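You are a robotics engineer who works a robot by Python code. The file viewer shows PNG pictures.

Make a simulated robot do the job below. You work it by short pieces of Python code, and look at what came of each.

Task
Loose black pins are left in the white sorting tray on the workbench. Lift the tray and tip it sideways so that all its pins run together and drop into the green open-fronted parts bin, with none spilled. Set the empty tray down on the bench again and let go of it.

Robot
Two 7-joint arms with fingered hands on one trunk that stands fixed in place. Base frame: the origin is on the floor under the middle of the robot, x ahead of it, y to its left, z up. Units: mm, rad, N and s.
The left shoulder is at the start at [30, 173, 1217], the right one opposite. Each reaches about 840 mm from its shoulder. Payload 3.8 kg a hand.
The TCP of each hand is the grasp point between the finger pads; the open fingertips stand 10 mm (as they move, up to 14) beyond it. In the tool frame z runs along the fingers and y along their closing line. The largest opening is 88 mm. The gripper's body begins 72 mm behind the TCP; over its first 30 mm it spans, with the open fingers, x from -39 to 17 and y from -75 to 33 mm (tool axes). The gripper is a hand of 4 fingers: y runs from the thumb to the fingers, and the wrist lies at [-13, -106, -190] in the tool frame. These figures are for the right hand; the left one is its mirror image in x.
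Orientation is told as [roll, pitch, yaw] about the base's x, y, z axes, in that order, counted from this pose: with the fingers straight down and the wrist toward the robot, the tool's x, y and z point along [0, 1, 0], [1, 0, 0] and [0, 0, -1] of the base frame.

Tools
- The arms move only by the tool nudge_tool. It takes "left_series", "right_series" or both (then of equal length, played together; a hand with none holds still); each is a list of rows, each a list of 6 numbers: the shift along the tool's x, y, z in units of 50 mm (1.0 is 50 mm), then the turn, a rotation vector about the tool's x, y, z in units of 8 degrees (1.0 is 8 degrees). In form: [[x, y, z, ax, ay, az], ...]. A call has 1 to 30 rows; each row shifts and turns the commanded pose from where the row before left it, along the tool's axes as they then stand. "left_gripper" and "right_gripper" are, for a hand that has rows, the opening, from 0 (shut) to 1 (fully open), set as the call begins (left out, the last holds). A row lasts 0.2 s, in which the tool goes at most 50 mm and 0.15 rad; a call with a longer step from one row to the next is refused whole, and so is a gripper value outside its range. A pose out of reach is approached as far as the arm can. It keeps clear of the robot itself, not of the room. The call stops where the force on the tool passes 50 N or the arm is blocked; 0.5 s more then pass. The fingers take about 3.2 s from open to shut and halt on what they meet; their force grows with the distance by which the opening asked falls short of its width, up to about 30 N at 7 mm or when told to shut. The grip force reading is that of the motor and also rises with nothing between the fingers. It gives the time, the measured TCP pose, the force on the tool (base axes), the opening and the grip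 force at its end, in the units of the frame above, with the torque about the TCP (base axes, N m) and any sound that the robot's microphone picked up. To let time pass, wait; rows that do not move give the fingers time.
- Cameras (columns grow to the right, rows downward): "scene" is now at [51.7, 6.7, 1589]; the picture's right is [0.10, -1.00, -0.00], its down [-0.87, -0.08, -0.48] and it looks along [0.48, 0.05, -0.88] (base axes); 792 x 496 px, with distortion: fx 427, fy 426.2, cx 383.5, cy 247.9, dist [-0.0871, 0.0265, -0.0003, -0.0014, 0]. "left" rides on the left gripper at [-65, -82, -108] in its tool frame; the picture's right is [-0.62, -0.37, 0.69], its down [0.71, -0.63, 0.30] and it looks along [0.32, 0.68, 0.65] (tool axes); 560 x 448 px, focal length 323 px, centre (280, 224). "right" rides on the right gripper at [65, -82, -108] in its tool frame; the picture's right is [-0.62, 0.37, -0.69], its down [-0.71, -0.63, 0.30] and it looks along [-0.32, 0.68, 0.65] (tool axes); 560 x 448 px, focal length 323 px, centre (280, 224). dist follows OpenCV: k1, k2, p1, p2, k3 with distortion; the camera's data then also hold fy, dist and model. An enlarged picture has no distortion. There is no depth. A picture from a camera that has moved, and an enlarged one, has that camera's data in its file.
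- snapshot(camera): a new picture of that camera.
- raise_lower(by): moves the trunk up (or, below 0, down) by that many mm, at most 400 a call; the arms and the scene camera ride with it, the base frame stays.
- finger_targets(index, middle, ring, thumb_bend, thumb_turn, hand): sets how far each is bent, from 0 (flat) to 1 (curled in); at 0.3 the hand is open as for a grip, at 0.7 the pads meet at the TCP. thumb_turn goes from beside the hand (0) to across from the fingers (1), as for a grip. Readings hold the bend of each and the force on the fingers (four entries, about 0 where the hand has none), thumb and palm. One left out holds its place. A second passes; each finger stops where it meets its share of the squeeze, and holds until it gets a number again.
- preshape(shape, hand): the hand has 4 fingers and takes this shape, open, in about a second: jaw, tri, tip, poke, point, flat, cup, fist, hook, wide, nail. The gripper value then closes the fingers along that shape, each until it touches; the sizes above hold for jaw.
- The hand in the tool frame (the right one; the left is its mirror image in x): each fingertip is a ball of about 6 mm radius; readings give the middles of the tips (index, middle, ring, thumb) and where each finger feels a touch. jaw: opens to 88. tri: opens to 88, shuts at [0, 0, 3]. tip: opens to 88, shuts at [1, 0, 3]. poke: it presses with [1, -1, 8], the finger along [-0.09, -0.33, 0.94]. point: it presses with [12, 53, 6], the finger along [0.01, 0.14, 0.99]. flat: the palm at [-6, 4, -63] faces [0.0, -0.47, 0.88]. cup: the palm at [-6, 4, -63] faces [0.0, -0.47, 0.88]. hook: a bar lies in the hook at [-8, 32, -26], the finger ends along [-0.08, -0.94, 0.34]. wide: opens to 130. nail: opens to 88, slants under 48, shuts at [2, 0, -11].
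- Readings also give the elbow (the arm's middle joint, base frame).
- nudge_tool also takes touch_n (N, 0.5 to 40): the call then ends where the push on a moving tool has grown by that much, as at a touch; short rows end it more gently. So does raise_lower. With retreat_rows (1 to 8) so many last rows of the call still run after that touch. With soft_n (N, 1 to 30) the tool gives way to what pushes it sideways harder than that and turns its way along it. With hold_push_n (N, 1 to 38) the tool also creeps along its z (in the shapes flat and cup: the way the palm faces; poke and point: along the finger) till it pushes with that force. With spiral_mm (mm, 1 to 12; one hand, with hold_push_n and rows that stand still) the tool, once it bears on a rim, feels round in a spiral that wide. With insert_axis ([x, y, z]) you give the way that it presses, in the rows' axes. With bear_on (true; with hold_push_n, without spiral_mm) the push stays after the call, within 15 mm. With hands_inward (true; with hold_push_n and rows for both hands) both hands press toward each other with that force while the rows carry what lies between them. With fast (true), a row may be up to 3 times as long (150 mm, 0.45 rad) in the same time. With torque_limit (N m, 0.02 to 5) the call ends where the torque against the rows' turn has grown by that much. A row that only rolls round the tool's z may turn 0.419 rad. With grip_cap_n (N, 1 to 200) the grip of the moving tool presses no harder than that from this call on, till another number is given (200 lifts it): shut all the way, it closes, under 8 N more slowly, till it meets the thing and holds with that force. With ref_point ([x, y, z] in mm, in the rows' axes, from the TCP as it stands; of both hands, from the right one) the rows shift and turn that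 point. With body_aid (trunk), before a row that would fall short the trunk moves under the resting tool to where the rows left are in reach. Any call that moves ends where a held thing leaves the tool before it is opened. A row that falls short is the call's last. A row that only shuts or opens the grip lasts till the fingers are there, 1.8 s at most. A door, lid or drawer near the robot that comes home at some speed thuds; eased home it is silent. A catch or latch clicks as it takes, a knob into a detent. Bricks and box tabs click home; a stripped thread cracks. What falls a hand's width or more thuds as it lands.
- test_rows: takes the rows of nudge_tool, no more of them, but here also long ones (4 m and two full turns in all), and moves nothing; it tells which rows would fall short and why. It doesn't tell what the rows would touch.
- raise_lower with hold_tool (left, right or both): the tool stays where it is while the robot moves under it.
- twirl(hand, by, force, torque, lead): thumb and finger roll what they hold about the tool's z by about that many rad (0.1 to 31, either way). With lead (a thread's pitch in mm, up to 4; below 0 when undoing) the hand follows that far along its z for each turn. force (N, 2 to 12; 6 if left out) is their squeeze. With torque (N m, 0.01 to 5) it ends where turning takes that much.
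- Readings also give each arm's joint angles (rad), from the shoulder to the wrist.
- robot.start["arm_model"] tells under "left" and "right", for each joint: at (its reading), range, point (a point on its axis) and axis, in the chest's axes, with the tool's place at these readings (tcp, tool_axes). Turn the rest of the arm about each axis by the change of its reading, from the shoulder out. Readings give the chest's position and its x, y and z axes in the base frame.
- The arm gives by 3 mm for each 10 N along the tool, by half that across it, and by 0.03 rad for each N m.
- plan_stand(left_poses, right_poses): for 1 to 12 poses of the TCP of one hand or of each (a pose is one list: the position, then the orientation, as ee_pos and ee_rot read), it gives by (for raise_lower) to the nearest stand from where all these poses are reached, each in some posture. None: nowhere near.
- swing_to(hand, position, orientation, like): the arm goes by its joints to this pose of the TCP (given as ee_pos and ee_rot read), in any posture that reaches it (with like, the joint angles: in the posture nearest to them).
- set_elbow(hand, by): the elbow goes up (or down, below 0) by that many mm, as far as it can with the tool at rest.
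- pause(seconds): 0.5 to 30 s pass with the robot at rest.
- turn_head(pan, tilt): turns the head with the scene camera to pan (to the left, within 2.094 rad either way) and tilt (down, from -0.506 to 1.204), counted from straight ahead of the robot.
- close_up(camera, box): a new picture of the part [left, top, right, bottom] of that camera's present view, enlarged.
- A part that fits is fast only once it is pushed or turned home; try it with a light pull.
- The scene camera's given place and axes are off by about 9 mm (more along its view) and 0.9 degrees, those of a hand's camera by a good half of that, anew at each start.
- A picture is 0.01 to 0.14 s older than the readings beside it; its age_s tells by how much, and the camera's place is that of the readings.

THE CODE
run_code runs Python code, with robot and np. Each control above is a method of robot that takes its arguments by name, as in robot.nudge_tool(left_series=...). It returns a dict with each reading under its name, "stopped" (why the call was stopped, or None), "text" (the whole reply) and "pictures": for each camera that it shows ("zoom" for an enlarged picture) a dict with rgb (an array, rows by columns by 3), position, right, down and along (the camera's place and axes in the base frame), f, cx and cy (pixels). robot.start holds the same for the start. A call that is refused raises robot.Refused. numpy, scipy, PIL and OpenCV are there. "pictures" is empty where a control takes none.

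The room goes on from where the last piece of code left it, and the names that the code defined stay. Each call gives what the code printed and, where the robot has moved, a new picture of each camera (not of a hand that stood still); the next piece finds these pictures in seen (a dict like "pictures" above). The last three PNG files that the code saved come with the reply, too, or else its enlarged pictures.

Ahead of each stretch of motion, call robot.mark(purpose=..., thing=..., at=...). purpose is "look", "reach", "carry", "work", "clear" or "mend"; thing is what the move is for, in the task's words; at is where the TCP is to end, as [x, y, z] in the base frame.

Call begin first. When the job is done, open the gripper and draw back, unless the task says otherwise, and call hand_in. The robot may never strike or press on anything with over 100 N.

Request:
begin()

```text
The code runs in /workdir/runs/start0.
time: 0.0
left_ee_pos: [510.9, 38.9, 1260.4]
left_ee_rot: [0.0, 0.0, 0.0]
left_contact_force: [0.0, -0.6, -0.3]
left_torque: [0.01, 0.02, 0.02]
left_opening: 87.3
left_grip_force: 0.2
left_shape: jaw
left_bend: [0.3, 0.3, 0.3, 0.3, 0.97]
left_finger forces: [0.1, 0.1, 0.0, 0.0, 0.0, 0.1]
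left_fingertips: [[-4.7, 49.3, 2.5], [8.3, 50.2, 2.4], [22.9, 50.5, -0.3], [0.1, -49.8, 1.6]]
left_joint angles: [-0.433, 0.351, 0.059, 1.728, -0.873, 0.778, 0.92]
left_elbow: [160.9, 214.0, 1507.2]
right_ee_pos: [477.8, -377.2, 1221.9]
right_ee_rot: [0.0, 0.0, 0.001]
right_contact_force: [0.5, -0.6, 0.0]
right_torque: [-0.02, -0.01, 0.02]
right_opening: 87.5
right_grip_force: 0.1
right_shape: jaw
right_bend: [0.3, 0.3, 0.3, 0.3, 0.97]
right_finger forces: [0.1, 0.1, 0.0, 0.0, 0.0, 0.0]
right_fingertips: [[5.0, 49.2, 2.2], [-9.0, 50.3, 2.8], [-23.1, 50.2, -0.1], [-0.7, -50.6, 0.9]]
right_joint angles: [0.187, 0.122, -0.215, 1.772, 0.002, 0.529, -0.51]
right_elbow: [102.8, -301.1, 1506.8]
trunk travel left (down, up): [-224.0, 366.0]
chest position: [0.2, -0.0, 1216.5]
chest axes: [[1.0, -0.0002, -0.0002], [0.0002, 1.0, 0.0001], [0.0002, -0.0001, 1.0]]
head pan, tilt: [0.096, 1.065]
at 0 s; pictures: scene, right, left
```

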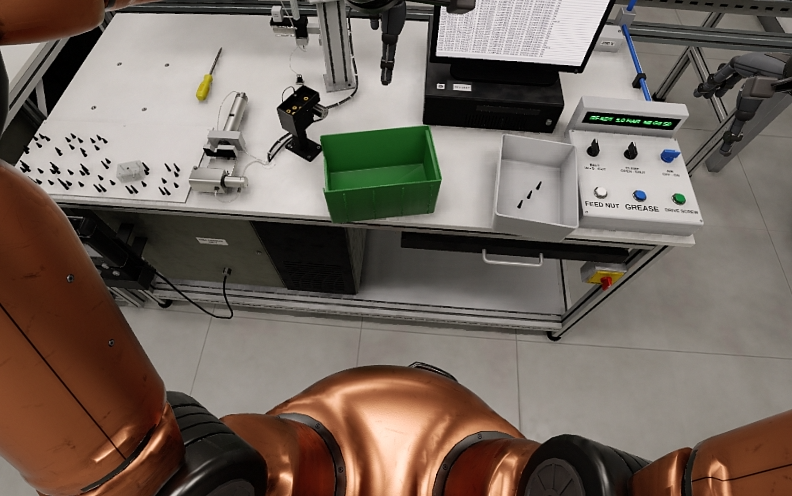

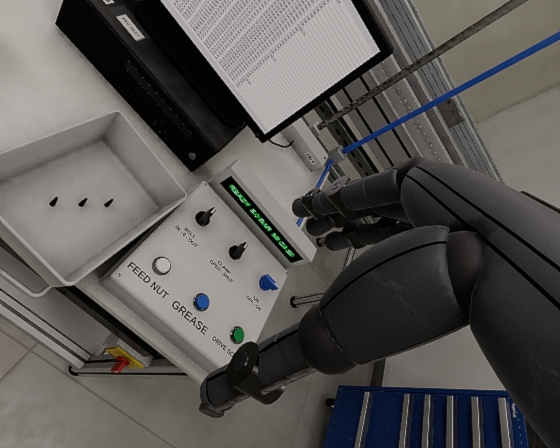

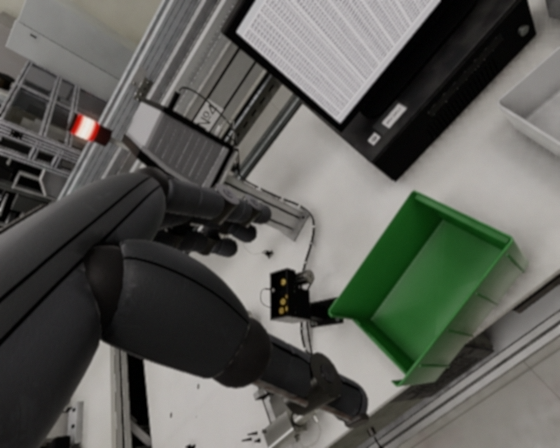

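```python
import numpy as np, cv2
from PIL import Image
S=robot.start
print(S.keys())
for k,v in S['pictures'].items():
    print(k,{a:(b if a!='rgb' else b.shape) for a,b in v.items()})
print(S['arm_model'])
z1=robot.close_up(camera='scene',box=[470,115,610,255])
z2=robot.close_up(camera='scene',box=[305,105,465,245])
z3=robot.close_up(camera='right',box=[0,90,220,310])
for z in (z1,z2,z3):
    print({a:(b if a!='rgb' else b.shape) for a,b in z['pictures']['zoom'].items()})
```

```text
dict_keys(['stopped', 'text', 'time', 'left_ee_pos', 'left_ee_rot', 'left_contact_force', 'left_torque', 'left_opening', 'left_grip_force', 'left_shape', 'left_bend', 'left_finger forces', 'left_fingertips', 'left_joint angles', 'left_elbow', 'right_ee_pos', 'right_ee_rot', 'right_contact_force', 'right_torque', 'right_opening', 'right_grip_force', 'right_shape', 'right_bend', 'right_finger forces', 'right_fingertips', 'right_joint angles', 'right_elbow', 'trunk travel left (down, up)', 'chest position', 'chest axes', 'head pan, tilt', 'pictures', 'arm_model'])
scene {'position': array([  51.7,    6.7, 1589. ]), 'right': array([ 9.610e-02, -9.954e-01, -1.000e-04]), 'down': array([-0.871 , -0.084 , -0.4841]), 'along': array([ 0.4818,  0.0466, -0.875 ]), 'f': 427.0, 'cx': 383.5, 'cy': 247.9, 'fy': 426.2, 'dist': array([-0.0871,  0.0265, -0.0003, -0.0014,  0.    ]), 'model': 'radial', 'age_s': 0.027, 'rgb': (496, 792, 3)}
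right {'position': array([ 395.7, -312.2, 1328.1]), 'right': array([ 0.3687, -0.6211,  0.6915]), 'down': array([-0.6304, -0.7138, -0.3051]), 'along': array([ 0.6831, -0.3234, -0.6548]), 'f': 323.1, 'cx': 280.0, 'cy': 224.0, 'age_s': 0.047, 'rgb': (448, 560, 3)}
left {'position': array([ 428.3,  -25.2, 1367.9]), 'right': array([-0.3704, -0.6188, -0.6928]), 'down': array([-0.6294,  0.7157, -0.3026]), 'along': array([ 0.6831,  0.3239, -0.6546]), 'f': 323.1, 'cx': 280.0, 'cy': 224.0, 'age_s': 0.03, 'rgb': (448, 560, 3)}
{'left': {'at': [-0.43197, 0.35029, 0.05864, 1.72718, -0.87336, 0.77911, 0.91926], 'range': [[-2.25147, 2.25147], [-1.46608, 2.05949], [-2.56563, 2.56563], [0.03491, 2.56563], [-2.86234, 2.86234], [-2.00713, 2.00713], [-3.00197, 3.00197]], 'point': [[29.7, 119.3, -148.3], [29.7, 173.5, 0.3], [59.8, 191.6, 90.4], [159.5, 214.8, 294.6], [248.1, 165.2, 296.7], [403.6, 52.1, 233.6], [445.8, 52.1, 177.7]], 'axis': [[-0.0002, 0.343, 0.9394], [0.4188, 0.853, -0.3114], [-0.3114, -0.1872, -0.9317], [0.4681, 0.823, -0.3218], [-0.7684, 0.5589, 0.3117], [0.6351, 0.6063, 0.4786], [-0.602, 0.0002, 0.7985]], 'slides': [False, False, False, False, False, False, False], 'tcp': [509.6, 39.5, 43.8], 'tool_axes': [[0.0002, 1.0, -0.0001], [1.0, -0.0002, 0.0002], [0.0002, -0.0001, -1.0]]}, 'right': {'at': [0.18623, 0.12147, -0.21502, 1.77168, 0.00244, 0.52918, -0.50964], 'range': [[-2.25147, 2.25147], [-1.46608, 2.05949], [-2.56563, 2.56563], [0.03491, 2.56563], [-2.86234, 2.86234], [-2.00713, 2.00713], [-3.00197, 3.00197]], 'point': [[29.7, -119.1, -148.3], [29.7, -173.4, 0.3], [41.2, -208.3, 89.7], [100.4, -301.4, 289.8], [194.0, -339.7, 279.8], [370.4, -389.6, 194.0], [412.6, -389.6, 138.2]], 'axis': [[0.0002, 0.3428, -0.9394], [0.185, 0.9232, 0.337], [0.1188, -0.3614, 0.9248],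 [0.3889, 0.8739, 0.2915], [0.8715, -0.2464, -0.4239], [0.3896, 0.8729, 0.2936], [0.6021, -0.0002, -0.7984]], 'slides': [False, False, False, False, False, False, False], 'tcp': [476.4, -377.0, 4.3], 'tool_axes': [[0.0002, 1.0, -0.0001], [1.0, -0.0002, 0.0003], [0.0003, -0.0001, -1.0]]}}
{'position': array([  51.7,    6.7, 1589. ]), 'right': array([ 9.610e-02, -9.954e-01, -1.000e-04]), 'down': array([-0.871 , -0.084 , -0.4841]), 'along': array([ 0.4818,  0.0466, -0.875 ]), 'f': 1469.3, 'cx': -156.6, 'cy': 472.9, 'age_s': 0.027, 'rgb': (498, 792, 3)}
{'position': array([  51.7,    6.7, 1589. ]), 'right': array([ 9.610e-02, -9.954e-01, -1.000e-04]), 'down': array([-0.871 , -0.084 , -0.4841]), 'along': array([ 0.4818,  0.0466, -0.875 ]), 'f': 1496.3, 'cx': 390.2, 'cy': 508.2, 'age_s': 0.027, 'rgb': (498, 792, 3)}
{'position': array([ 395.7, -312.2, 1328.1]), 'right': array([ 0.3687, -0.6211,  0.6915]), 'down': array([-0.6304, -0.7138, -0.3051]), 'along': array([ 0.6831, -0.3234, -0.6548]), 'f': 657.9, 'cx': 570.2, 'cy': 272.9, 'age_s': 0.047, 'rgb': (448, 560, 3)}
at 0 s; pictures: 002_zoom.png, 003_zoom.png, 004_zoom.png
```

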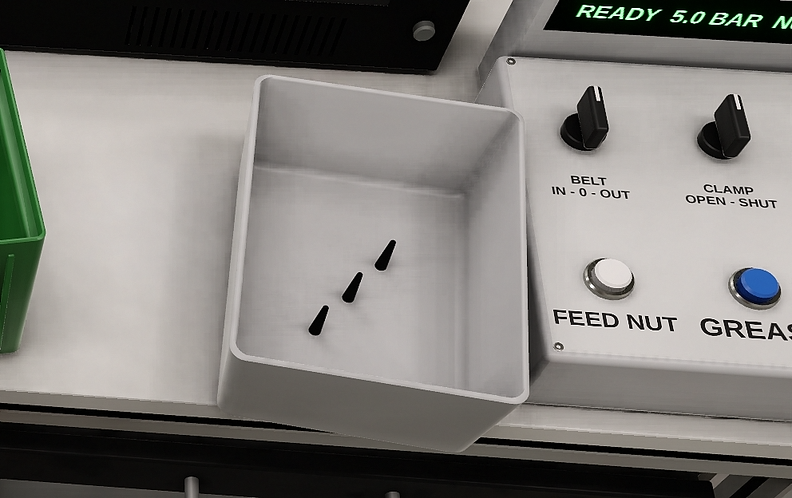

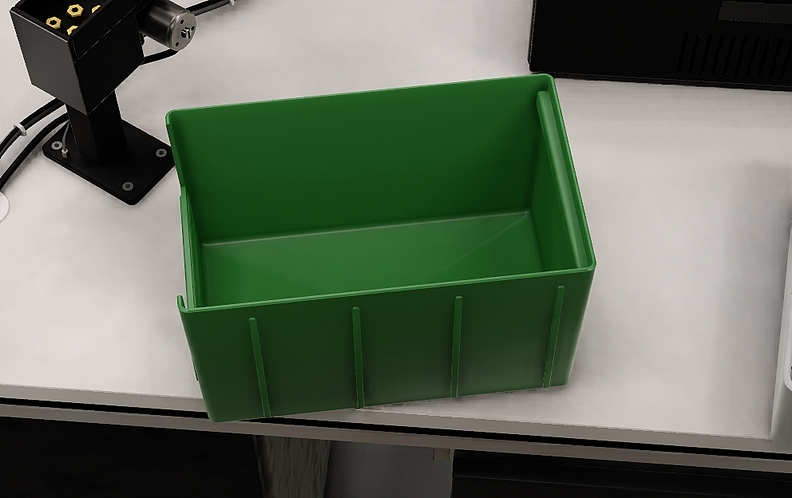

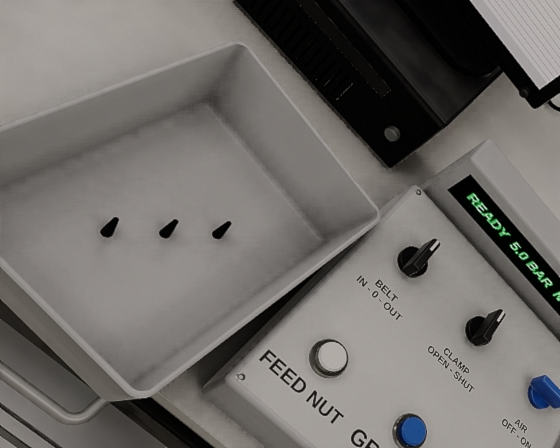

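```python
Z1=z1['pictures']['zoom'];Z2=z2['pictures']['zoom'];Z3=z3['pictures']['zoom']
z4=robot.close_up(camera='left',box=[310,180,560,400]); Z4=z4['pictures']['zoom']
z5=robot.close_up(camera='left',box=[420,20,560,180]); Z5=z5['pictures']['zoom']
def ray(c,u,v):
    f=c['f'];fy=c.get('fy',f)
    if 'dist' in c:
        K=np.array([[f,0,c['cx']],[0,fy,c['cy']],[0,0,1]])
        x,y=cv2.undistortPoints(np.array([[[u,v]]],float),K,np.array(c['dist']))[0,0]
    else: x,y=(u-c['cx'])/f,(v-c['cy'])/fy
    d=x*c['right']+y*c['down']+c['along']
    return np.array(c['position'],float),d/np.linalg.norm(d)
def tri(*obs):
    A=np.zeros((3,3));b=np.zeros(3);R=[ray(*o) for o in obs]
    for p,d in R:
        M=np.eye(3)-np.outer(d,d);A+=M;b+=M@p
    X=np.linalg.solve(A,b)
    return X.round(1),[round(float(np.linalg.norm(np.cross(X-p,d))),1) for p,d in R]
def onz(c,u,v,z):
    p,d=ray(c,u,v);return (p+d*(z-p[2])/d[2]).round(1)
def proj(c,X):
    d=np.array(X,float)-c['position'];x=d@c['right']/(d@c['along']);y=d@c['down']/(d@c['along'])
    if 'dist' in c:
        k1,k2,p1,p2,k3=c['dist'];r2=x*x+y*y;s=1+k1*r2+k2*r2*r2
        x,y=x*s+2*p1*x*y+p2*(r2+2*x*x),y*s+p1*(r2+2*y*y)+2*p2*x*y
    return np.array([c['cx']+c['f']*x,c['cy']+c.get('fy',c['f'])*y])
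print('FL',tri((Z1,260,77),(Z3,240,43)))
print('FR',tri((Z1,522,110),(Z3,381,212)))
print('NR',tri((Z1,526,401),(Z3,139,399)))
print('pins base',tri((Z1,315,330),(Z3,107,232)),tri((Z1,348,297),(Z3,166,233)),tri((Z1,381,264),(Z3,218,234)))
print('pins top',tri((Z1,326,307),(Z3,117,218)),tri((Z1,360,273),(Z3,177,220)),tri((Z1,394,241),(Z3,230,222)))
print('floor FL',tri((Z1,256,165),(Z3,208,101)),'FR',tri((Z1,464,194),(Z3,323,240)))
print('screw',tri((Z1,511,61),(Z3,418,192)),tri((Z1,558,346),(Z3,240,377)))
print('button',tri((Z1,611,271),(Z3,329,355)),tri((Z1,424,30),(Z3,392,133)))
```

```text
FL (array([ 751.7, -194.4,  886.5]), [1.3, 1.3])
FR (array([ 729.2, -352.9,  896.9]), [1.3, 1.3])
NR (array([ 516.6, -331.2,  891.8]), [1.3, 1.3])
pins base (array([ 606.4, -239.9,  818.8]), [0.9, 0.9]) (array([ 634.6, -262.8,  818. ]), [1.1, 1.1]) (array([ 661.3, -285.5,  819.8]), [1.6, 1.6])
pins top (array([ 607.7, -239.9,  842.6]), [0.5, 0.5]) (array([ 635.3, -262.8,  842.9]), [0.9, 0.9]) (array([ 661.7, -285.7,  844. ]), [1.1, 1.1])
floor FL (array([ 732.7, -205.1,  827.7]), [0.5, 0.5]) FR (array([ 718.2, -341.7,  827.7]), [1.8, 1.8])
screw (array([ 798.8, -366. ,  868. ]), [2.6, 2.6]) (array([ 570.8, -365.4,  870.3]), [1.8, 1.8])
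button (array([ 618.5, -397.7,  883. ]), [2.4, 2.4]) (array([ 828.7, -313.7,  862. ]), [2.2, 2.2])
at 0 s; pictures: 005_zoom.png, 006_zoom.png
```

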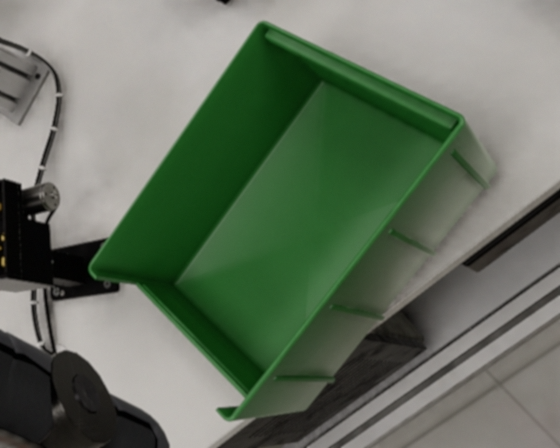

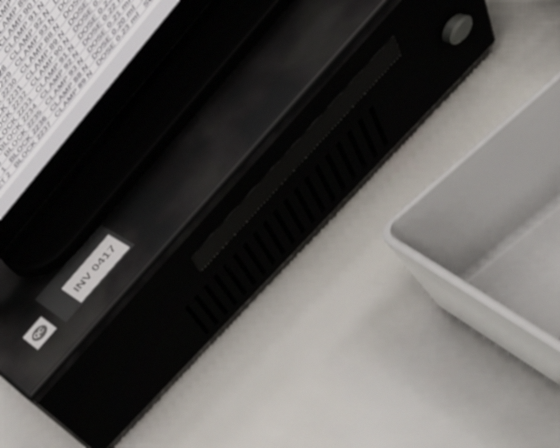

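```python
P=S['pictures'];SC=P['scene'];RC=P['right'];LC=P['left']
print('tray FL 3',tri((Z1,260,77),(Z3,240,43),(Z5,389,232)),tri((Z1,260,77),(Z5,389,232)),tri((Z3,240,43),(Z5,389,232)))
print('pc button',tri((Z1,424,30),(Z3,392,133),(Z5,460,30)),tri((Z3,392,133),(Z5,460,30)))
print('bin FR',tri((Z2,551,75),(Z4,262,23)))
print('bin NR',tri((Z2,595,268),(Z4,464,118)))
print('bin FL',tri((Z2,167,113),(Z4,90,271)))
print('bin NL',tri((Z2,182,312),(Z4,229,419)))
print('bin floor FR',tri((Z2,528,210),(Z4,323,82)),'FL',tri((Z2,204,244),(Z4,176,284)))
print('bin ribs bottom',tri((Z2,267,416),(Z4,334,380)),tri((Z2,361,407),(Z4,383,318)),tri((Z2,454,397),(Z4,434,252)))
print('tray NL',onz(Z1,232,356,892),'FL',onz(Z1,260,77,892),'FR',onz(Z1,522,110,892),'NR',onz(Z1,526,401,892))
print('tray bottom NL',onz(Z1,220,412,815),'NR',onz(Z1,458,452,815))
print('bench edge',onz(Z1,0,390,815),onz(Z1,792,447,815),onz(Z2,0,385,815))
print('monitor BR',tri((SC,583,73),(RC,263,143)),'BL',tri((SC,428,62),(LC,341,131)))
z6=robot.close_up(camera='scene',box=[400,0,680,170]); Z6=z6['pictures']['zoom']
z7=robot.close_up(camera='right',box=[100,0,420,200]); Z7=z7['pictures']['zoom']
z8=robot.close_up(camera='left',box=[200,0,480,200]); Z8=z8['pictures']['zoom']
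```

```text
tray FL 3 (array([ 745.1, -195.2,  892.3]), [3.3, 1.3, 2.6]) (array([ 729.9, -188.5,  910.7]), [1.2, 1.2]) (array([ 743.6, -196.6,  892.9]), [1.1, 1.1])
pc button (array([ 822.3, -312.7,  867. ]), [3.4, 1.7, 2.1]) (array([ 822.2, -314.1,  865. ]), [0.7, 0.7])
bin FR (array([704.9, -26.1, 943.8]), [1.2, 1.2])
bin NR (array([572.7, -57.4, 934.6]), [1.6, 1.6])
bin FL (array([662.8, 196.3, 933.1]), [1.3, 1.3])
bin NL (array([525.6, 165.6, 928.3]), [0.8, 0.8])
bin floor FR (array([697.6, -22.4, 831.7]), [1.6, 1.6]) FL (array([657. , 185.6, 821.5]), [1.4, 1.4])
bin ribs bottom (array([528.9, 126.2, 823.3]), [1.8, 1.8]) (array([541.7,  70.5, 822.2]), [1.5, 1.5]) (array([555.5,  14.4, 820.8]), [1.8, 1.8])
tray NL [ 532.1 -168.3  892. ] FL [ 747.9 -192.7  892. ] FR [ 735.6 -355.3  892. ] NR [ 517.6 -330.4  892. ]
tray bottom NL [ 542.9 -178.9  815. ] NR [ 528.1 -321.9  815. ]
bench edge [545.8 -43.3 815. ] [ 551.2 -524.4  815. ] [541.5 296.9 815. ]
monitor BR (array([ 931. , -384.8,  930.3]), [2.1, 2.1]) BL (array([939.1, -20. , 920.5]), [4.7, 4.7])
at 0 s; pictures: 007_zoom.png, 008_zoom.png, 009_zoom.png
```

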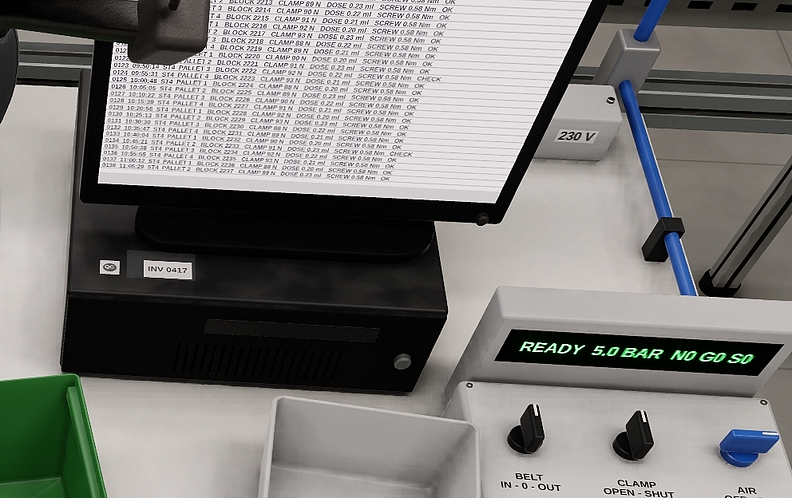

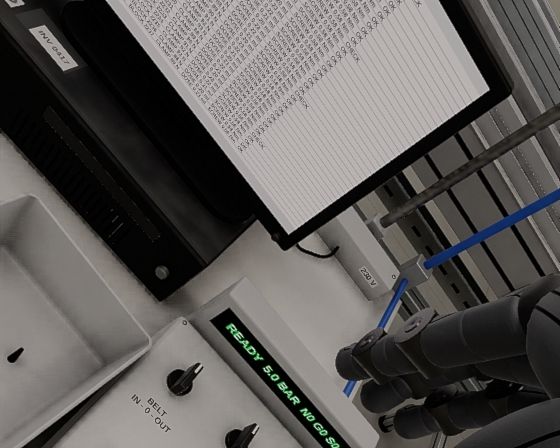

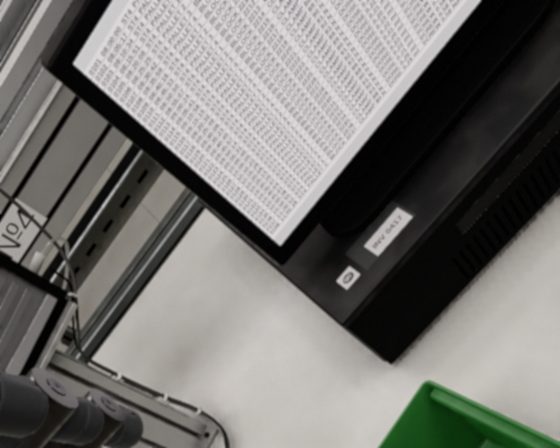

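```python
z9=robot.close_up(camera='scene',box=[660,30,792,190]); Z9=z9['pictures']['zoom']
z10=robot.close_up(camera='scene',box=[320,0,490,100]); Z10=z10['pictures']['zoom']
z11=robot.close_up(camera='right',box=[180,130,560,434]); Z11=z11['pictures']['zoom']
```

```text
at 0 s; pictures: 010_zoom.png, 011_zoom.png, 012_zoom.png
```

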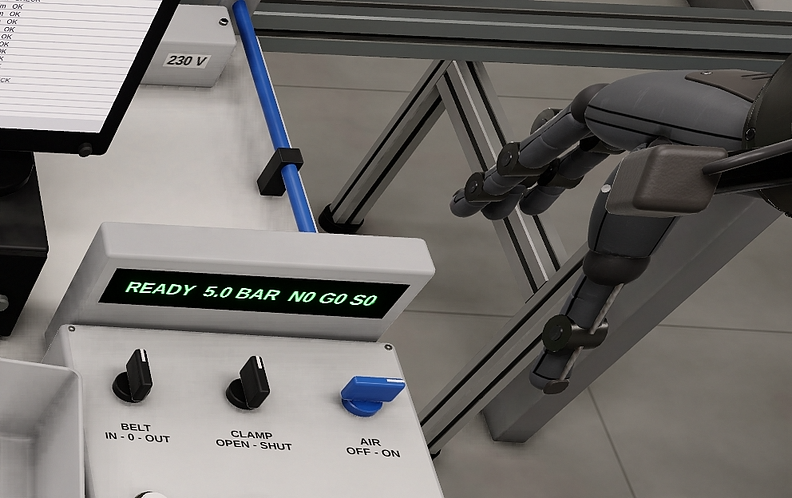

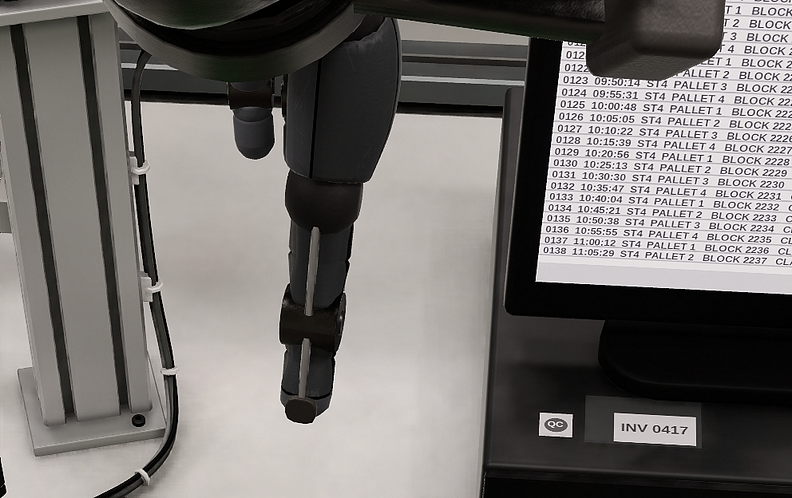

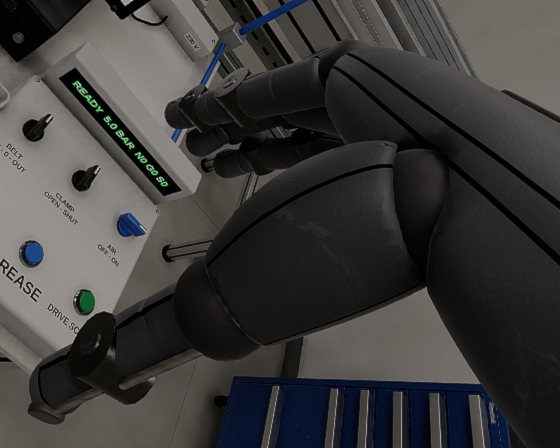

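```python
from scipy.optimize import least_squares
from scipy.spatial.transform import Rotation as Rot
obs={
'tFL':[('s',Z1,260,77),('r',Z3,240,43),('l',Z5,389,232)],
'tFR':[('s',Z1,522,110),('r',Z3,381,212)],
'tNR':[('s',Z1,526,401),('r',Z3,139,399)],
'p1':[('s',Z1,315,330),('r',Z3,107,232)],'p2':[('s',Z1,348,297),('r',Z3,166,233)],'p3':[('s',Z1,381,264),('r',Z3,218,234)],
'sc1':[('s',Z1,511,61),('r',Z3,418,192)],'sc2':[('s',Z1,558,346),('r',Z3,240,377)],
'pcb':[('s',Z1,424,30),('r',Z3,392,133),('l',Z5,460,30)],
'bFR':[('s',Z2,551,75),('l',Z4,262,23)],'bNR':[('s',Z2,595,268),('l',Z4,464,118)],
'bFL':[('s',Z2,167,113),('l',Z4,90,271)],'bNL':[('s',Z2,182,312),('l',Z4,229,419)],
'bfFR':[('s',Z2,528,210),('l',Z4,323,82)],'bfFL':[('s',Z2,204,244),('l',Z4,176,284)],
'qc':[('s',Z6,110,268),('l',Z8,348,278),('r',Z7,12,0)],
'inv':[('s',Z6,167,270),('l',Z8,388,231),('r',Z7,53,47)],
'scrBR':[('s',Z6,491,203),('r',Z7,289,233)],
'scrBL':[('s',Z6,97,183),('l',Z8,281,246)],
'pcBL':[('s',Z6,61,371),('l',Z8,392,363)],
'pcBR':[('s',Z6,412,392),('r',Z7,160,302),('l',Z5,495,40)],
}
names=list(obs)
X0=np.array([tri(*[o[1:] for o in obs[n]])[0] for n in names])
def adj(c,d):
    R=Rot.from_rotvec(d[3:]).as_matrix();c=dict(c)
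    c['position']=c['position']+d[:3]
    for k in('right','down','along'):c[k]=R@c[k]
    return c
groups=[['tFL','tFR','tNR'],['p1','p2','p3'],['bFR','bNR','bFL','bNL'],['bfFR','bfFL'],['qc','inv'],['scrBR','scrBL'],['pcBL','pcBR']]
def res(x):
    D={'s':x[:6],'r':x[6:12],'l':x[12:18]};X=dict(zip(names,x[18:].reshape(-1,3)));r=[]
    for n in names:
        for k,c,u,v in obs[n]: r+=list((proj(adj(c,D[k]),X[n])-[u,v])/1.5)
    for k,s in(('s',1),('r',.6),('l',.6)):
        r+=list(D[k][:3]/(6*s))+list(D[k][3:]/(0.01*s))
    for g in groups:
        z=np.array([X[n][2] for n in g]);r+=list((z-z.mean())/0.5)
    r.append((X['p2'][2]-X['bfFR'][2])/2);r.append((X['p2'][2]-3-X['pcBL'][2])/3)
    return np.array(r)
sol=least_squares(res,np.r_[np.zeros(18),X0.ravel()],x_scale='jac')
print(sol.cost);D0={'s':sol.x[:6],'r':sol.x[6:12],'l':sol.x[12:18]}
for k in D0:print(k,D0[k][:3].round(1),np.degrees(D0[k][3:]).round(2))
XB=dict(zip(names,sol.x[18:].reshape(-1,3)))
for n in names:print(n,XB[n].round(1))
A1=adj(Z1,D0['s']);zr=XB['tFL'][2];zb=XB['p1'][2]-3
print('NL',onz(A1,232,356,zr))
print('near wall outer',onz(A1,250,361,zr),onz(A1,510,403,zr),'inner',onz(A1,250,356,zr),onz(A1,510,398,zr))
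print('left wall',onz(A1,230,340,zr),onz(A1,255,90,zr),'right',onz(A1,529,390,zr),onz(A1,525,125,zr),'far',onz(A1,275,75,zr),onz(A1,505,106,zr))
print('tray bottom NL',onz(A1,220,412,zb),'NR',onz(A1,458,452,zb))
print('bench edge',onz(A1,0,390,zb),onz(A1,792,447,zb))
```

```text
11.093429835091264
s [ 0.8 -2.7  4.4] [ 0.29  0.4  -0.17]
r [-1.1  0.9 -0.3] [-0.24  0.09  0.07]
l [ 0.8  0.  -1.3] [ 0.18 -0.05 -0.01]
tFL [ 745.8 -195.6  888. ]
tFR [ 731.9 -356.2  888.1]
tNR [ 514.9 -332.8  888. ]
p1 [ 604.8 -241.   814.6]
p2 [ 632.6 -263.9  814.6]
p3 [ 660.4 -286.9  814.6]
sc1 [ 796.8 -367.3  864.8]
sc2 [ 570.3 -367.7  864.1]
pcb [ 826.2 -314.7  859. ]
bFR [717.3 -26.6 926.7]
bNR [575.8 -57.8 926.6]
bFL [667.  198.7 926.7]
bNL [526.1 166.6 926.5]
bfFR [706.9 -22.2 814.8]
bfFL [660.1 188.2 814.8]
qc [869.9 -51.1 905.2]
inv [ 870.7 -100.6  905.5]
scrBR [ 933.5 -372.2  942.4]
scrBL [929.5 -33.6 942.4]
pcBL [835.6 -17.7 812.6]
pcBR [ 837.2 -339.8  812.7]
NL [ 530.3 -169.8  888. ]
near wall outer [ 527.8 -179.9  888. ] [ 512.6 -323.5  888. ] inner [ 531.2 -180.1  888. ] [ 516.  -323.9  888. ]
left wall [ 541.2 -169.1  888. ] [ 734.3 -191.   888. ] right [ 522.3 -335.1  888. ] [ 719.8 -357.7  888. ] far [ 748.3 -204.2  888. ] [ 734.6 -347.2  888. ]
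tray bottom NL [ 539.8 -180.   811.6] NR [ 524.2 -323.2  811.6]
bench edge [543.7 -43.8 811.6] [ 546.  -525.7  811.6]
at 0 s; pictures: none, as the robot has not moved
```

```python
AM=S['arm_model'];R0=np.array([[0,1,0],[1,0,0],[0,0,-1.]]).T
def rpy2R(r): return Rot.from_euler('xyz',r).as_matrix()@R0
def R2rpy(R): return Rot.from_matrix(R@R0.T).as_euler('xyz')
def rv(a,deg): a=np.array(a,float);return Rot.from_rotvec(a/np.linalg.norm(a)*np.radians(deg)).as_matrix()
def fk(h,q,chest=np.array([0.2,0,1216.5])):
    m=AM[h];R=np.eye(3);t=np.zeros(3);pts=[]
    for i in range(7):
        p=np.array(m['point'][i]);a=np.array(m['axis'][i]);pts.append(R@p+t+chest)
        Ri=Rot.from_rotvec(a/np.linalg.norm(a)*(q[i]-m['at'][i])).as_matrix()
        t=t+R@(p-Ri@p);R=R@Ri
    return R@np.array(m['tcp'])+t+chest,R@np.array(m['tool_axes']).T,np.array(pts)
def ik(h,p,R,q0,chest=np.array([0.2,0,1216.5])):
    lo,hi=np.array(AM[h]['range']).T
    def f(q):
        pp,RR,_=fk(h,q,chest);return np.r_[pp-p,200*Rot.from_matrix(RR@R.T).as_rotvec(),2*(q-q0)]
    s=least_squares(f,np.clip(q0,lo+.031,hi-.031),bounds=(lo+.03,hi-.03));return s.x,np.linalg.norm(s.fun[:6])
# tray frame: origin near wall's rim middle, x to far, y left, z up
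TO=np.array([521.5,-251.5,888.]);TR=rv([0,0,1],-6)
def pourpose(phi,tilt,yaw,lip,corner):
    d=np.array([np.sin(np.radians(phi)),np.cos(np.radians(phi)),0]) # downhill direction in tray
    R=rv([0,0,1],yaw)@rv(np.cross([0,0,1],d),tilt)
    return np.array(lip)-R@np.array(corner),R
np.set_printoptions(suppress=True,precision=2,linewidth=160)
def trial(h,g,Rg,phi,yaw,lip,corner,tmax=125):
    q=np.array(S[h+'_joint angles'])
    p,R=TO+TR@g,TR@Rg
    q,e=ik(h,p,R,q);print(h,'grasp',q,round(e,1),'wrist',fk(h,q)[2][5],'elb',fk(h,q)[2][3])
    l0=TO+TR@corner+[0,0,130]
    for t in np.linspace(0,tmax,11):
        s=min(1,t/75)
        o,Rt=pourpose(phi,t,-6+(yaw+6)*t/tmax,l0+(np.array(lip)-l0)*s,corner)
        q,e=ik(h,o+Rt@g,Rt@Rg,q)
        if t in(0,tmax/2,tmax*.8,tmax):print('  ',t,q,round(e,1),'tcp',o+Rt@g,'wrist',fk(h,q)[2][5],'elb',fk(h,q)[2][3])
for roll in(0,30):
  for phi,yaw in((30,-6),(30,40),(45,60),(-35,-6)):
    print('roll',roll,'phi',phi,'yaw',yaw)
    trial('right',np.array([0,0,-35.]),rv([1,0,0],roll)@R0,phi,yaw,[625,50,950],np.array([217 if phi>0 else 0,81,0.]))
```

```text
roll 0 phi 30 yaw -6
right grasp [ 0.22  1.02 -0.15  1.85  0.12 -0.46 -0.39] 0.0 wrist [ 414.86 -253.04 1042.76] elb [ 315.08 -284.99 1323.62]
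   0.0 [-0.01  0.68 -0.29  2.    0.24 -0.24 -0.42] 0.0 tcp [ 521.5 -251.5  983. ] wrist [ 414.81 -253.02 1172.71] elb [ 259.42 -260.06 1428.96]
   62.5 [-1.16  1.54 -1.21  1.16  0.13  1.42  0.14] 0.0 tcp [ 459.12    4.2  1103.63] wrist [ 471.58  166.64 1247.99] elb [ 188.02   93.43 1311.94]
   100.0 [-0.96  1.86 -1.43  0.32 -0.    1.98 -0.23] 92.4 tcp [ 503.7   133.87 1132.01] wrist [ 443.27  292.3  1185.06] elb [ 234.7    77.91 1204.98]
   125.0 [-0.94  2.03 -1.36  0.23 -0.49  1.92 -0.69] 157.7 tcp [ 549.11  196.36 1116.42] wrist [ 408.45  305.36 1086.14] elb [ 226.63   75.45 1148.92]
roll 0 phi 30 yaw 40
right grasp [ 0.22  1.02 -0.15  1.85  0.12 -0.46 -0.39] 0.0 wrist [ 414.86 -253.04 1042.76] elb [ 315.08 -284.99 1323.62]
   0.0 [-0.01  0.68 -0.29  2.    0.24 -0.24 -0.42] 0.0 tcp [ 521.5 -251.5  983. ] wrist [ 414.81 -253.02 1172.71] elb [ 259.42 -260.06 1428.96]
   62.5 [-1.31  1.42 -1.23  1.65  0.07  0.8  -0.16] 0.0 tcp [ 475.94  -68.07 1103.63] wrist [ 423.93   86.35 1247.96] elb [ 143.84   97.53 1354.17]
   100.0 [-1.39  1.79 -1.25  1.2  -0.2   1.22 -0.26] 0.0 tcp [ 477.63   44.5  1132.01] wrist [ 389.46  241.23 1162.03] elb [ 120.21  137.13 1242.8 ]
   125.0 [-1.43  2.03 -1.25  1.07 -0.43  1.32 -0.29] 0.0 tcp [ 467.     97.08 1116.42] wrist [ 349.52  271.41 1059.97] elb [ 103.34  138.81 1167.99]
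roll 0 phi 45 yaw 60
right grasp [ 0.22  1.02 -0.15  1.85  0.12 -0.46 -0.39] 0.0 wrist [ 414.86 -253.04 1042.76] elb [ 315.08 -284.99 1323.62]
   0.0 [-0.01  0.68 -0.29  2.    0.24 -0.24 -0.42] 0.0 tcp [ 521.5 -251.5  983. ] wrist [ 414.81 -253.02 1172.71] elb [ 259.42 -260.06 1428.96]
   62.5 [-1.04  1.21 -1.03  1.38 -0.14  1.02 -0.28] 0.0 tcp [ 514.01  -82.95 1132.08] wrist [ 491.31   60.65 1294.08] elb [ 210.73   28.83 1394.69]
   100.0 [-1.09  1.64 -1.06  0.79 -0.4   1.47 -0.51] 0.0 tcp [ 528.81   49.1  1163.59] wrist [ 456.53  248.32 1213.23] elb [ 206.61   93.22 1271.01]
   125.0 [-1.21  1.9  -1.13  0.77 -0.59  1.46 -0.56] 0.0 tcp [ 508.25  114.16 1142.69] wrist [ 391.85  293.67 1102.55] elb [ 167.03  120.03 1198.27]
roll 0 phi -35 yaw -6
right grasp [ 0.22  1.02 -0.15  1.85  0.12 -0.46 -0.39] 0.0 wrist [ 414.86 -253.04 1042.76] elb [ 315.08 -284.99 1323.62]
   0.0 [-0.01  0.68 -0.29  2.    0.24 -0.24 -0.42] 0.0 tcp [ 521.5 -251.5  983. ] wrist [ 414.81 -253.02 1172.71] elb [ 259.42 -260.06 1428.96]
   62.5 [-0.78  1.43 -0.51  1.58  1.28 -1.17 -1.1 ] 0.0 tcp [ 598.43  -63.3  1004.03] wrist [ 423.32   58.69 1046.89] elb [ 272.39   23.86 1303.53]
   100.0 [-0.82  1.87 -0.64  1.1   1.35 -1.58 -1.5 ] 0.0 tcp [ 595.49    7.41 1021.42] wrist [426.95 117.62 938.78] elb [ 249.62   61.35 1173.82]
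   125.0 [-0.62  2.03 -0.57  0.81  0.92 -1.89 -1.85] 0.1 tcp [ 579.81   35.69 1024.43] wrist [436.23 100.74 874.36] elb [ 265.39   21.03 1107.42]
roll 30 phi 30 yaw -6
right grasp [ 0.99  1.18  0.59  1.71 -0.22 -0.11 -0.48] 0.1 wrist [ 405.13 -345.63 1011.06] elb [ 215.19 -439.48 1223.12]
   0.0 [ 0.94  0.81  0.63  1.9  -0.09 -0.02 -0.36] 0.0 tcp [ 521.5 -251.5  983. ] wrist [ 405.08 -345.68 1140.97] elb [ 195.13 -423.69 1340.21]
   62.5 [-1.04  1.09 -0.84  1.41 -0.04  1.15  0.54] 0.0 tcp [ 459.12    4.2  1103.63] wrist [ 470.85   86.29 1304.9 ] elb [ 204.04   11.11 1418.98]
   100.0 [-0.88  1.64 -1.01  0.33 -0.    1.98  0.36] 83.4 tcp [ 503.7   133.87 1132.01] wrist [ 484.07  249.93 1272.42] elb [ 257.71   54.01 1257.1 ]
   125.0 [-0.93  1.83 -1.33  0.25 -0.    1.98  0.01] 178.2 tcp [ 549.11  196.36 1116.42] wrist [ 441.08  295.86 1200.35] elb [ 241.31   72.56 1209.73]
roll 30 phi 30 yaw 40
right grasp [ 0.99  1.18  0.59  1.71 -0.22 -0.11 -0.48] 0.1 wrist [ 405.13 -345.63 1011.06] elb [ 215.19 -439.48 1223.12]
   0.0 [ 0.94  0.81  0.63  1.9  -0.09 -0.02 -0.36] 0.0 tcp [ 521.5 -251.5  983. ] wrist [ 405.08 -345.68 1140.97] elb [ 195.13 -423.69 1340.21]
   62.5 [-0.82  0.81 -0.53  1.66 -0.53  0.88  0.44] 0.0 tcp [ 475.94  -68.07 1103.63] wrist [ 454.66   12.1  1304.89] elb [ 217.51  -79.   1464.02]
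   100.0 [-1.01  1.32 -0.53  1.07 -0.69  1.49  0.25] 0.0 tcp [ 477.63   44.5  1132.01] wrist [ 436.31  224.62 1247.03] elb [ 213.91   55.18 1355.14]
   125.0 [-1.09  1.66 -0.61  0.79 -0.85  1.7   0.09] 0.0 tcp [ 467.     97.08 1116.42] wrist [ 391.89  299.47 1144.29] elb [ 195.58  102.69 1256.51]
roll 30 phi 45 yaw 60
right grasp [ 0.99  1.18  0.59  1.71 -0.22 -0.11 -0.48] 0.1 wrist [ 405.13 -345.63 1011.06] elb [ 215.19 -439.48 1223.12]
   0.0 [ 0.94  0.81  0.63  1.9  -0.09 -0.02 -0.36] 0.0 tcp [ 521.5 -251.5  983. ] wrist [ 405.08 -345.68 1140.97] elb [ 195.13 -423.69 1340.21]
   62.5 [-0.37  0.86 -0.02  1.26 -0.66  1.31  0.24] 0.0 tcp [ 514.01  -82.95 1132.08] wrist [ 535.9   -15.45 1337.86] elb [ 279.65 -146.3  1421.99]
   100.0 [-0.72  1.58 -0.22  0.23 -0.95  1.92 -0.26] 12.4 tcp [ 528.81   49.1  1163.59] wrist [ 507.34  222.83 1284.81] elb [ 278.03   32.52 1252.35]
   125.0 [-0.88  1.8  -0.39  0.23 -1.12  1.9  -0.37] 20.8 tcp [ 508.25  114.16 1142.69] wrist [ 428.24  305.59 1178.29] elb [ 236.93   75.55 1196.8 ]
roll 30 phi -35 yaw -6
right grasp [ 0.99  1.18  0.59  1.71 -0.22 -0.11 -0.48] 0.1 wrist [ 405.13 -345.63 1011.06] elb [ 215.19 -439.48 1223.12]
   0.0 [ 0.94  0.81  0.63  1.9  -0.09 -0.02 -0.36] 0.0 tcp [ 521.5 -251.5  983. ] wrist [ 405.08 -345.68 1140.97] elb [ 195.13 -423.69 1340.21]
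   62.5 [-0.11  1.08  0.18  1.88  0.54 -1.27 -1.02] 0.0 tcp [ 598.43  -63.3  1004.03] wrist [ 407.31  -22.66 1099.95] elb [ 328.28 -177.91 1343.89]
   100.0 [-0.42  1.4   0.01  1.62  0.6  -1.69 -1.34] 0.0 tcp [ 595.49    7.41 1021.42] wrist [ 388.91   75.98 1019.46] elb [ 324.79  -54.75 1281.48]
   125.0 [-0.55  1.61 -0.15  1.45  0.58 -1.87 -1.56] 0.0 tcp [ 579.81   35.69 1024.43] wrist [380.92  90.43 954.97] elb [ 306.56   -4.49 1229.41]
at 0 s; pictures: none, as the robot has not moved
```

```python
pR=np.array(S['right_ee_pos']);RR=rpy2R(S['right_ee_rot'])
A9=adj(Z9,D0['s']);A11=adj(Z11,D0['r'])
for n,a,b in[('th tip',(549,377),(52,385)),('th IP',(575,330),(112,355)),('th MCP',(613,262),(222,310)),('ix MCP',(592,105),(345,72)),('ix PIP',(515,160),(232,97)),('ix DIP',(483,188),(200,107)),('ix tip',(463,204),(180,113))]:
    X,e=tri((A9,*a),(A11,*b));print(n,RR.T@(X-pR),e)
for t in S['right_fingertips']:print(proj(A9,pR+RR@t),proj(A11,pR+RR@t),proj(Z11,pR+RR@t))
# thumb base on plane x=0..5
for n,b in[('base',(430,205)),('MCP',(222,310)),('IP',(112,355)),('tip',(52,385)),('bulge in',(290,165)),('bulge in2',(385,142)),('bulge out',(350,322))]:
    p,d=ray(Z11,*b);p=RR.T@(p-pR);d=RR.T@d;print(n,[p+d*(x-p[0])/d[0] for x in(0,5)])
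z12=robot.close_up(camera='scene',box=[490,195,585,250]); Z12=z12['pictures']['zoom']
z13=robot.close_up(camera='right',box=[0,200,110,300]); Z13=z13['pictures']['zoom']
```

```text
th tip [ -0.35 -49.6    5.7 ] [1.0, 1.0]
th IP [  0.44 -42.2  -12.8 ] [1.2, 1.2]
th MCP [ -0.07 -31.3  -38.7 ] [2.8, 2.8]
ix MCP [ 15.48  17.22 -69.2 ] [2.4, 2.4]
ix PIP [  7.26  43.51 -24.8 ] [1.4, 1.4]
ix DIP [ 4.25 52.3  -4.5 ] [2.1, 2.1]
ix tip [ 2.44 58.4   9.3 ] [1.9, 1.9]
[475.39 200.2 ] [178.06 119.37] [175.65 120.25]
[506.64 201.47] [199.18 144.19] [197.07 145.09]
[544.77 198.12] [225.35 167.45] [223.51 168.34]
[562.8 370.9] [ 60.24 386.8 ] [ 56.29 390.45]
base [array([  0.  , -15.27, -82.64]), array([  5.  , -20.4 , -84.45])]
MCP [array([  0.  , -32.81, -43.23]), array([  5.  , -36.59, -48.07])]
IP [array([  0.  , -42.22, -14.88]), array([  5.  , -45.28, -21.89])]
tip [array([  0.  , -49.74,   2.65]), array([  5.  , -52.22,  -5.71])]
bulge in [array([  0.  ,   7.66, -51.21]), array([  5.  ,   0.77, -55.43])]
bulge in2 [array([  0.  ,   5.68, -74.45]), array([  5.  ,  -1.06, -76.89])]
bulge out [array([  0.  , -37.1 , -70.16]), array([  5.  , -40.55, -72.93])]
at 0 s; pictures: 013_zoom.png, 014_zoom.png
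```

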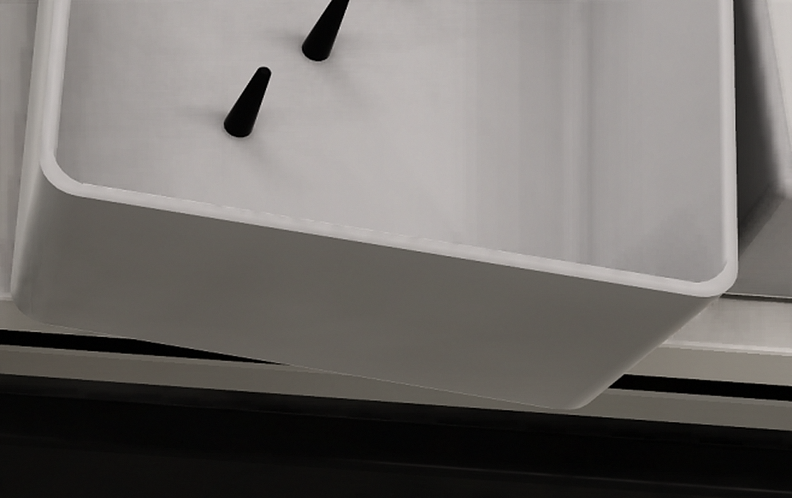

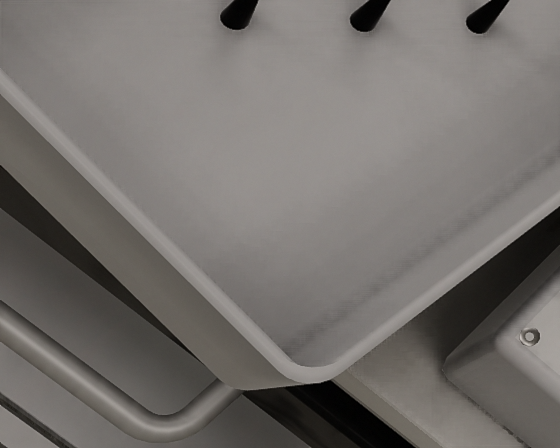

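```python
def rows_from(p,R,poses):
    out=[]
    for pn,Rn in poses:
        out.append([float(v) for v in np.r_[R.T@(pn-p)/50,np.degrees(Rot.from_matrix(R.T@Rn).as_rotvec())/8]]);p,R=np.array(pn,float),Rn
    return out
def cur(r,h): return np.array(r[h+'_ee_pos'],float),rpy2R(r[h+'_ee_rot'])
last=S
pL,RL=cur(S,'left')
Lgoal=(np.array([470,470,1290.]),rpy2R([0,0,np.radians(-55)]))
Rg=rv([0,1,0],-20)@R0;print(Rg[:,2])
g=np.array([6.5,-5,-52.]);corner=np.array([215,79,0.])
def seq(phi,az,lip,tmax=130,n=10):
    yaw=az-90+phi
    ps=[(TO+TR@(g+[-13,0,97]),TR@Rg),(TO+TR@g,TR@Rg),(TO+TR@g+[0,0,150],TR@Rg)]
    l0=TO+TR@corner+[0,0,150]
    for t in np.linspace(0,tmax,n+1)[1:]:
        s=min(1,t/78)
        o,Rt=pourpose(phi,t,-6+(yaw+6)*s,l0+(np.array(lip)-l0)*[s,s,s*s],corner)
        ps.append((o+Rt@g,Rt@Rg))
    return ps
for phi,az in((35,103),(35,118),(45,110),(25,110)):
    ps=seq(phi,az,[630,25,965])
    rr=rows_from(pR,RR,ps);lr=rows_from(pL,RL,[Lgoal]*len(ps))
    t=robot.test_rows(left_series=lr,right_series=rr);print(phi,az,t['text'])
```

```text
[ 0.34  0.   -0.94]
35 103 right hand would fall short: row 13 (row 13: joint 7 at its end (1 is at the shoulder); short by 18.0 mm and 0.087 rad; another posture of the arm reaches the last pose; with body_aid the robot looks for a place from which the rows are in reach)
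left fingertips at the last pose, as now bent (base frame): [[493.0, 427.0, 1288.0], [505.0, 435.0, 1287.0], [517.0, 443.0, 1290.0], [440.0, 511.0, 1289.0]]
right fingertips at the last pose, as now bent (base frame): [[528.0, 76.0, 1109.0], [535.0, 85.0, 1117.0], [540.0, 96.0, 1125.0], [453.0, 71.0, 1174.0]]
35 118 every row is in reach
left fingertips at the last pose, as now bent (base frame): [[493.0, 427.0, 1288.0], [505.0, 435.0, 1287.0], [517.0, 443.0, 1290.0], [440.0, 511.0, 1289.0]]
right fingertips at the last pose, as now bent (base frame): [[518.0, 48.0, 1109.0], [523.0, 58.0, 1117.0], [525.0, 70.0, 1125.0], [447.0, 24.0, 1174.0]]
45 110 every row is in reach
left fingertips at the last pose, as now bent (base frame): [[493.0, 427.0, 1288.0], [505.0, 435.0, 1287.0], [517.0, 443.0, 1290.0], [440.0, 511.0, 1289.0]]
right fingertips at the last pose, as now bent (base frame): [[546.0, 81.0, 1118.0], [555.0, 90.0, 1126.0], [560.0, 101.0, 1132.0], [481.0, 78.0, 1193.0]]
25 110 every row is in reach
left fingertips at the last pose, as now bent (base frame): [[493.0, 427.0, 1288.0], [505.0, 435.0, 1287.0], [517.0, 443.0, 1290.0], [440.0, 511.0, 1289.0]]
right fingertips at the last pose, as now bent (base frame): [[502.0, 44.0, 1095.0], [506.0, 54.0, 1105.0], [507.0, 65.0, 1113.0], [423.0, 19.0, 1150.0]]
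at 0 s; pictures: scene
```

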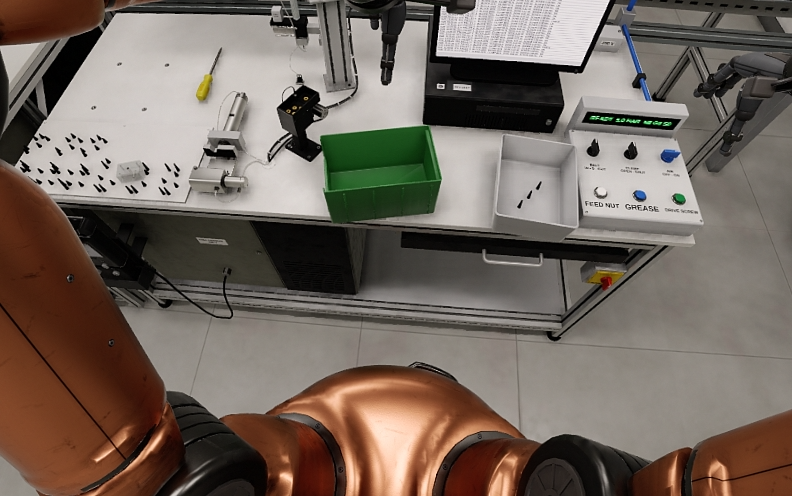

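```python
def ease(n,k=2):
    w=np.ones(n)
    for i in range(min(k,n//2)): w[i]=w[-1-i]=(i+1)/(k+1)
    return np.cumsum(w)/w.sum()
def line(p,R,pn,Rn,n,k=2):
    w=Rot.from_matrix(Rn@R.T).as_rotvec()
    return [(p+(pn-p)*s,Rot.from_rotvec(w*s).as_matrix()@R) for s in ease(n,k)]
def show(r,h='right'):
    print('stopped',r['stopped'],'t',r['time'],'chest',r.get('chest position'))
    for k in r:
        if k.startswith(h) or 'sound' in k: print(k,r[k])
pre=(TO+TR@(g+[-12,0,90]),TR@Rg)
rr=rows_from(pR,RR,line(pR,RR,*pre,13));lr=rows_from(pL,RL,line(pL,RL,*Lgoal,13))
print(robot.test_rows(left_series=lr,right_series=rr)['text'])
robot.mark(purpose='reach',thing='white sorting tray',at=pre[0].round().tolist())
last=robot.nudge_tool(left_series=lr,right_series=rr,right_gripper=0.45)
print(last['text'])
```

```text
every row is in reach
left fingertips at the last pose, as now bent (base frame): [[493.0, 427.0, 1288.0], [505.0, 435.0, 1287.0], [517.0, 443.0, 1290.0], [441.0, 511.0, 1289.0]]
right fingertips at the last pose, as now bent (base frame): [[562.0, -256.0, 940.0], [561.0, -270.0, 939.0], [559.0, -284.0, 942.0], [468.0, -251.0, 907.0]]
time: 3.2
left_ee_pos: [469.3, 469.6, 1291.4]
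left_ee_rot: [0.002, 0.002, -0.96]
left_contact_force: [0.7, 1.1, -0.3]
left_torque: [0.02, 0.0, -0.02]
left_opening: 87.3
left_grip_force: 0.1
left_shape: jaw
left_bend: [0.3, 0.3, 0.3, 0.3, 0.97]
left_finger forces: [0.0, 0.0, 0.1, 0.0, 0.0, 0.1]
left_fingertips: [[-4.7, 49.3, 2.5], [8.3, 50.2, 2.4], [22.9, 50.5, -0.3], [0.1, -49.8, 1.6]]
left_joint angles: [0.658, 0.585, 0.101, 0.649, 0.3, 1.703, -1.536]
left_elbow: [195.5, 372.7, 1408.4]
right_ee_pos: [513.9, -254.6, 924.4]
right_ee_rot: [0.003, -0.348, -0.108]
right_contact_force: [0.2, -0.5, 0.6]
right_torque: [0.02, 0.03, -0.01]
right_opening: 39.0
right_grip_force: 0.0
right_shape: jaw
right_bend: [0.52, 0.52, 0.52, 0.53, 1.0]
right_finger forces: [0.0, 0.0, 0.0, 0.0, 0.0, 0.1]
right_fingertips: [[4.9, 26.1, 3.3], [-10.0, 26.0, 2.9], [-23.6, 26.6, 0.5], [0.1, -26.7, 2.1]]
right_joint angles: [0.569, 0.902, 0.223, 2.136, -0.017, -0.941, -0.595]
right_elbow: [266.6, -362.6, 1329.2]
left joints allow a turn about the tool's z of: [0.0, -3.316]
right joints allow a turn about the tool's z of: [5.934, -0.873]
trunk travel left (down, up): [-224.0, 366.0]
chest position: [0.0, -0.1, 1216.6]
chest axes: [[1.0, 0.0, -0.0001], [0.0, 1.0, 0.0002], [0.0001, -0.0002, 1.0]]
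head pan, tilt: [0.096, 1.065]
at 3 s; pictures: scene, right, left
```

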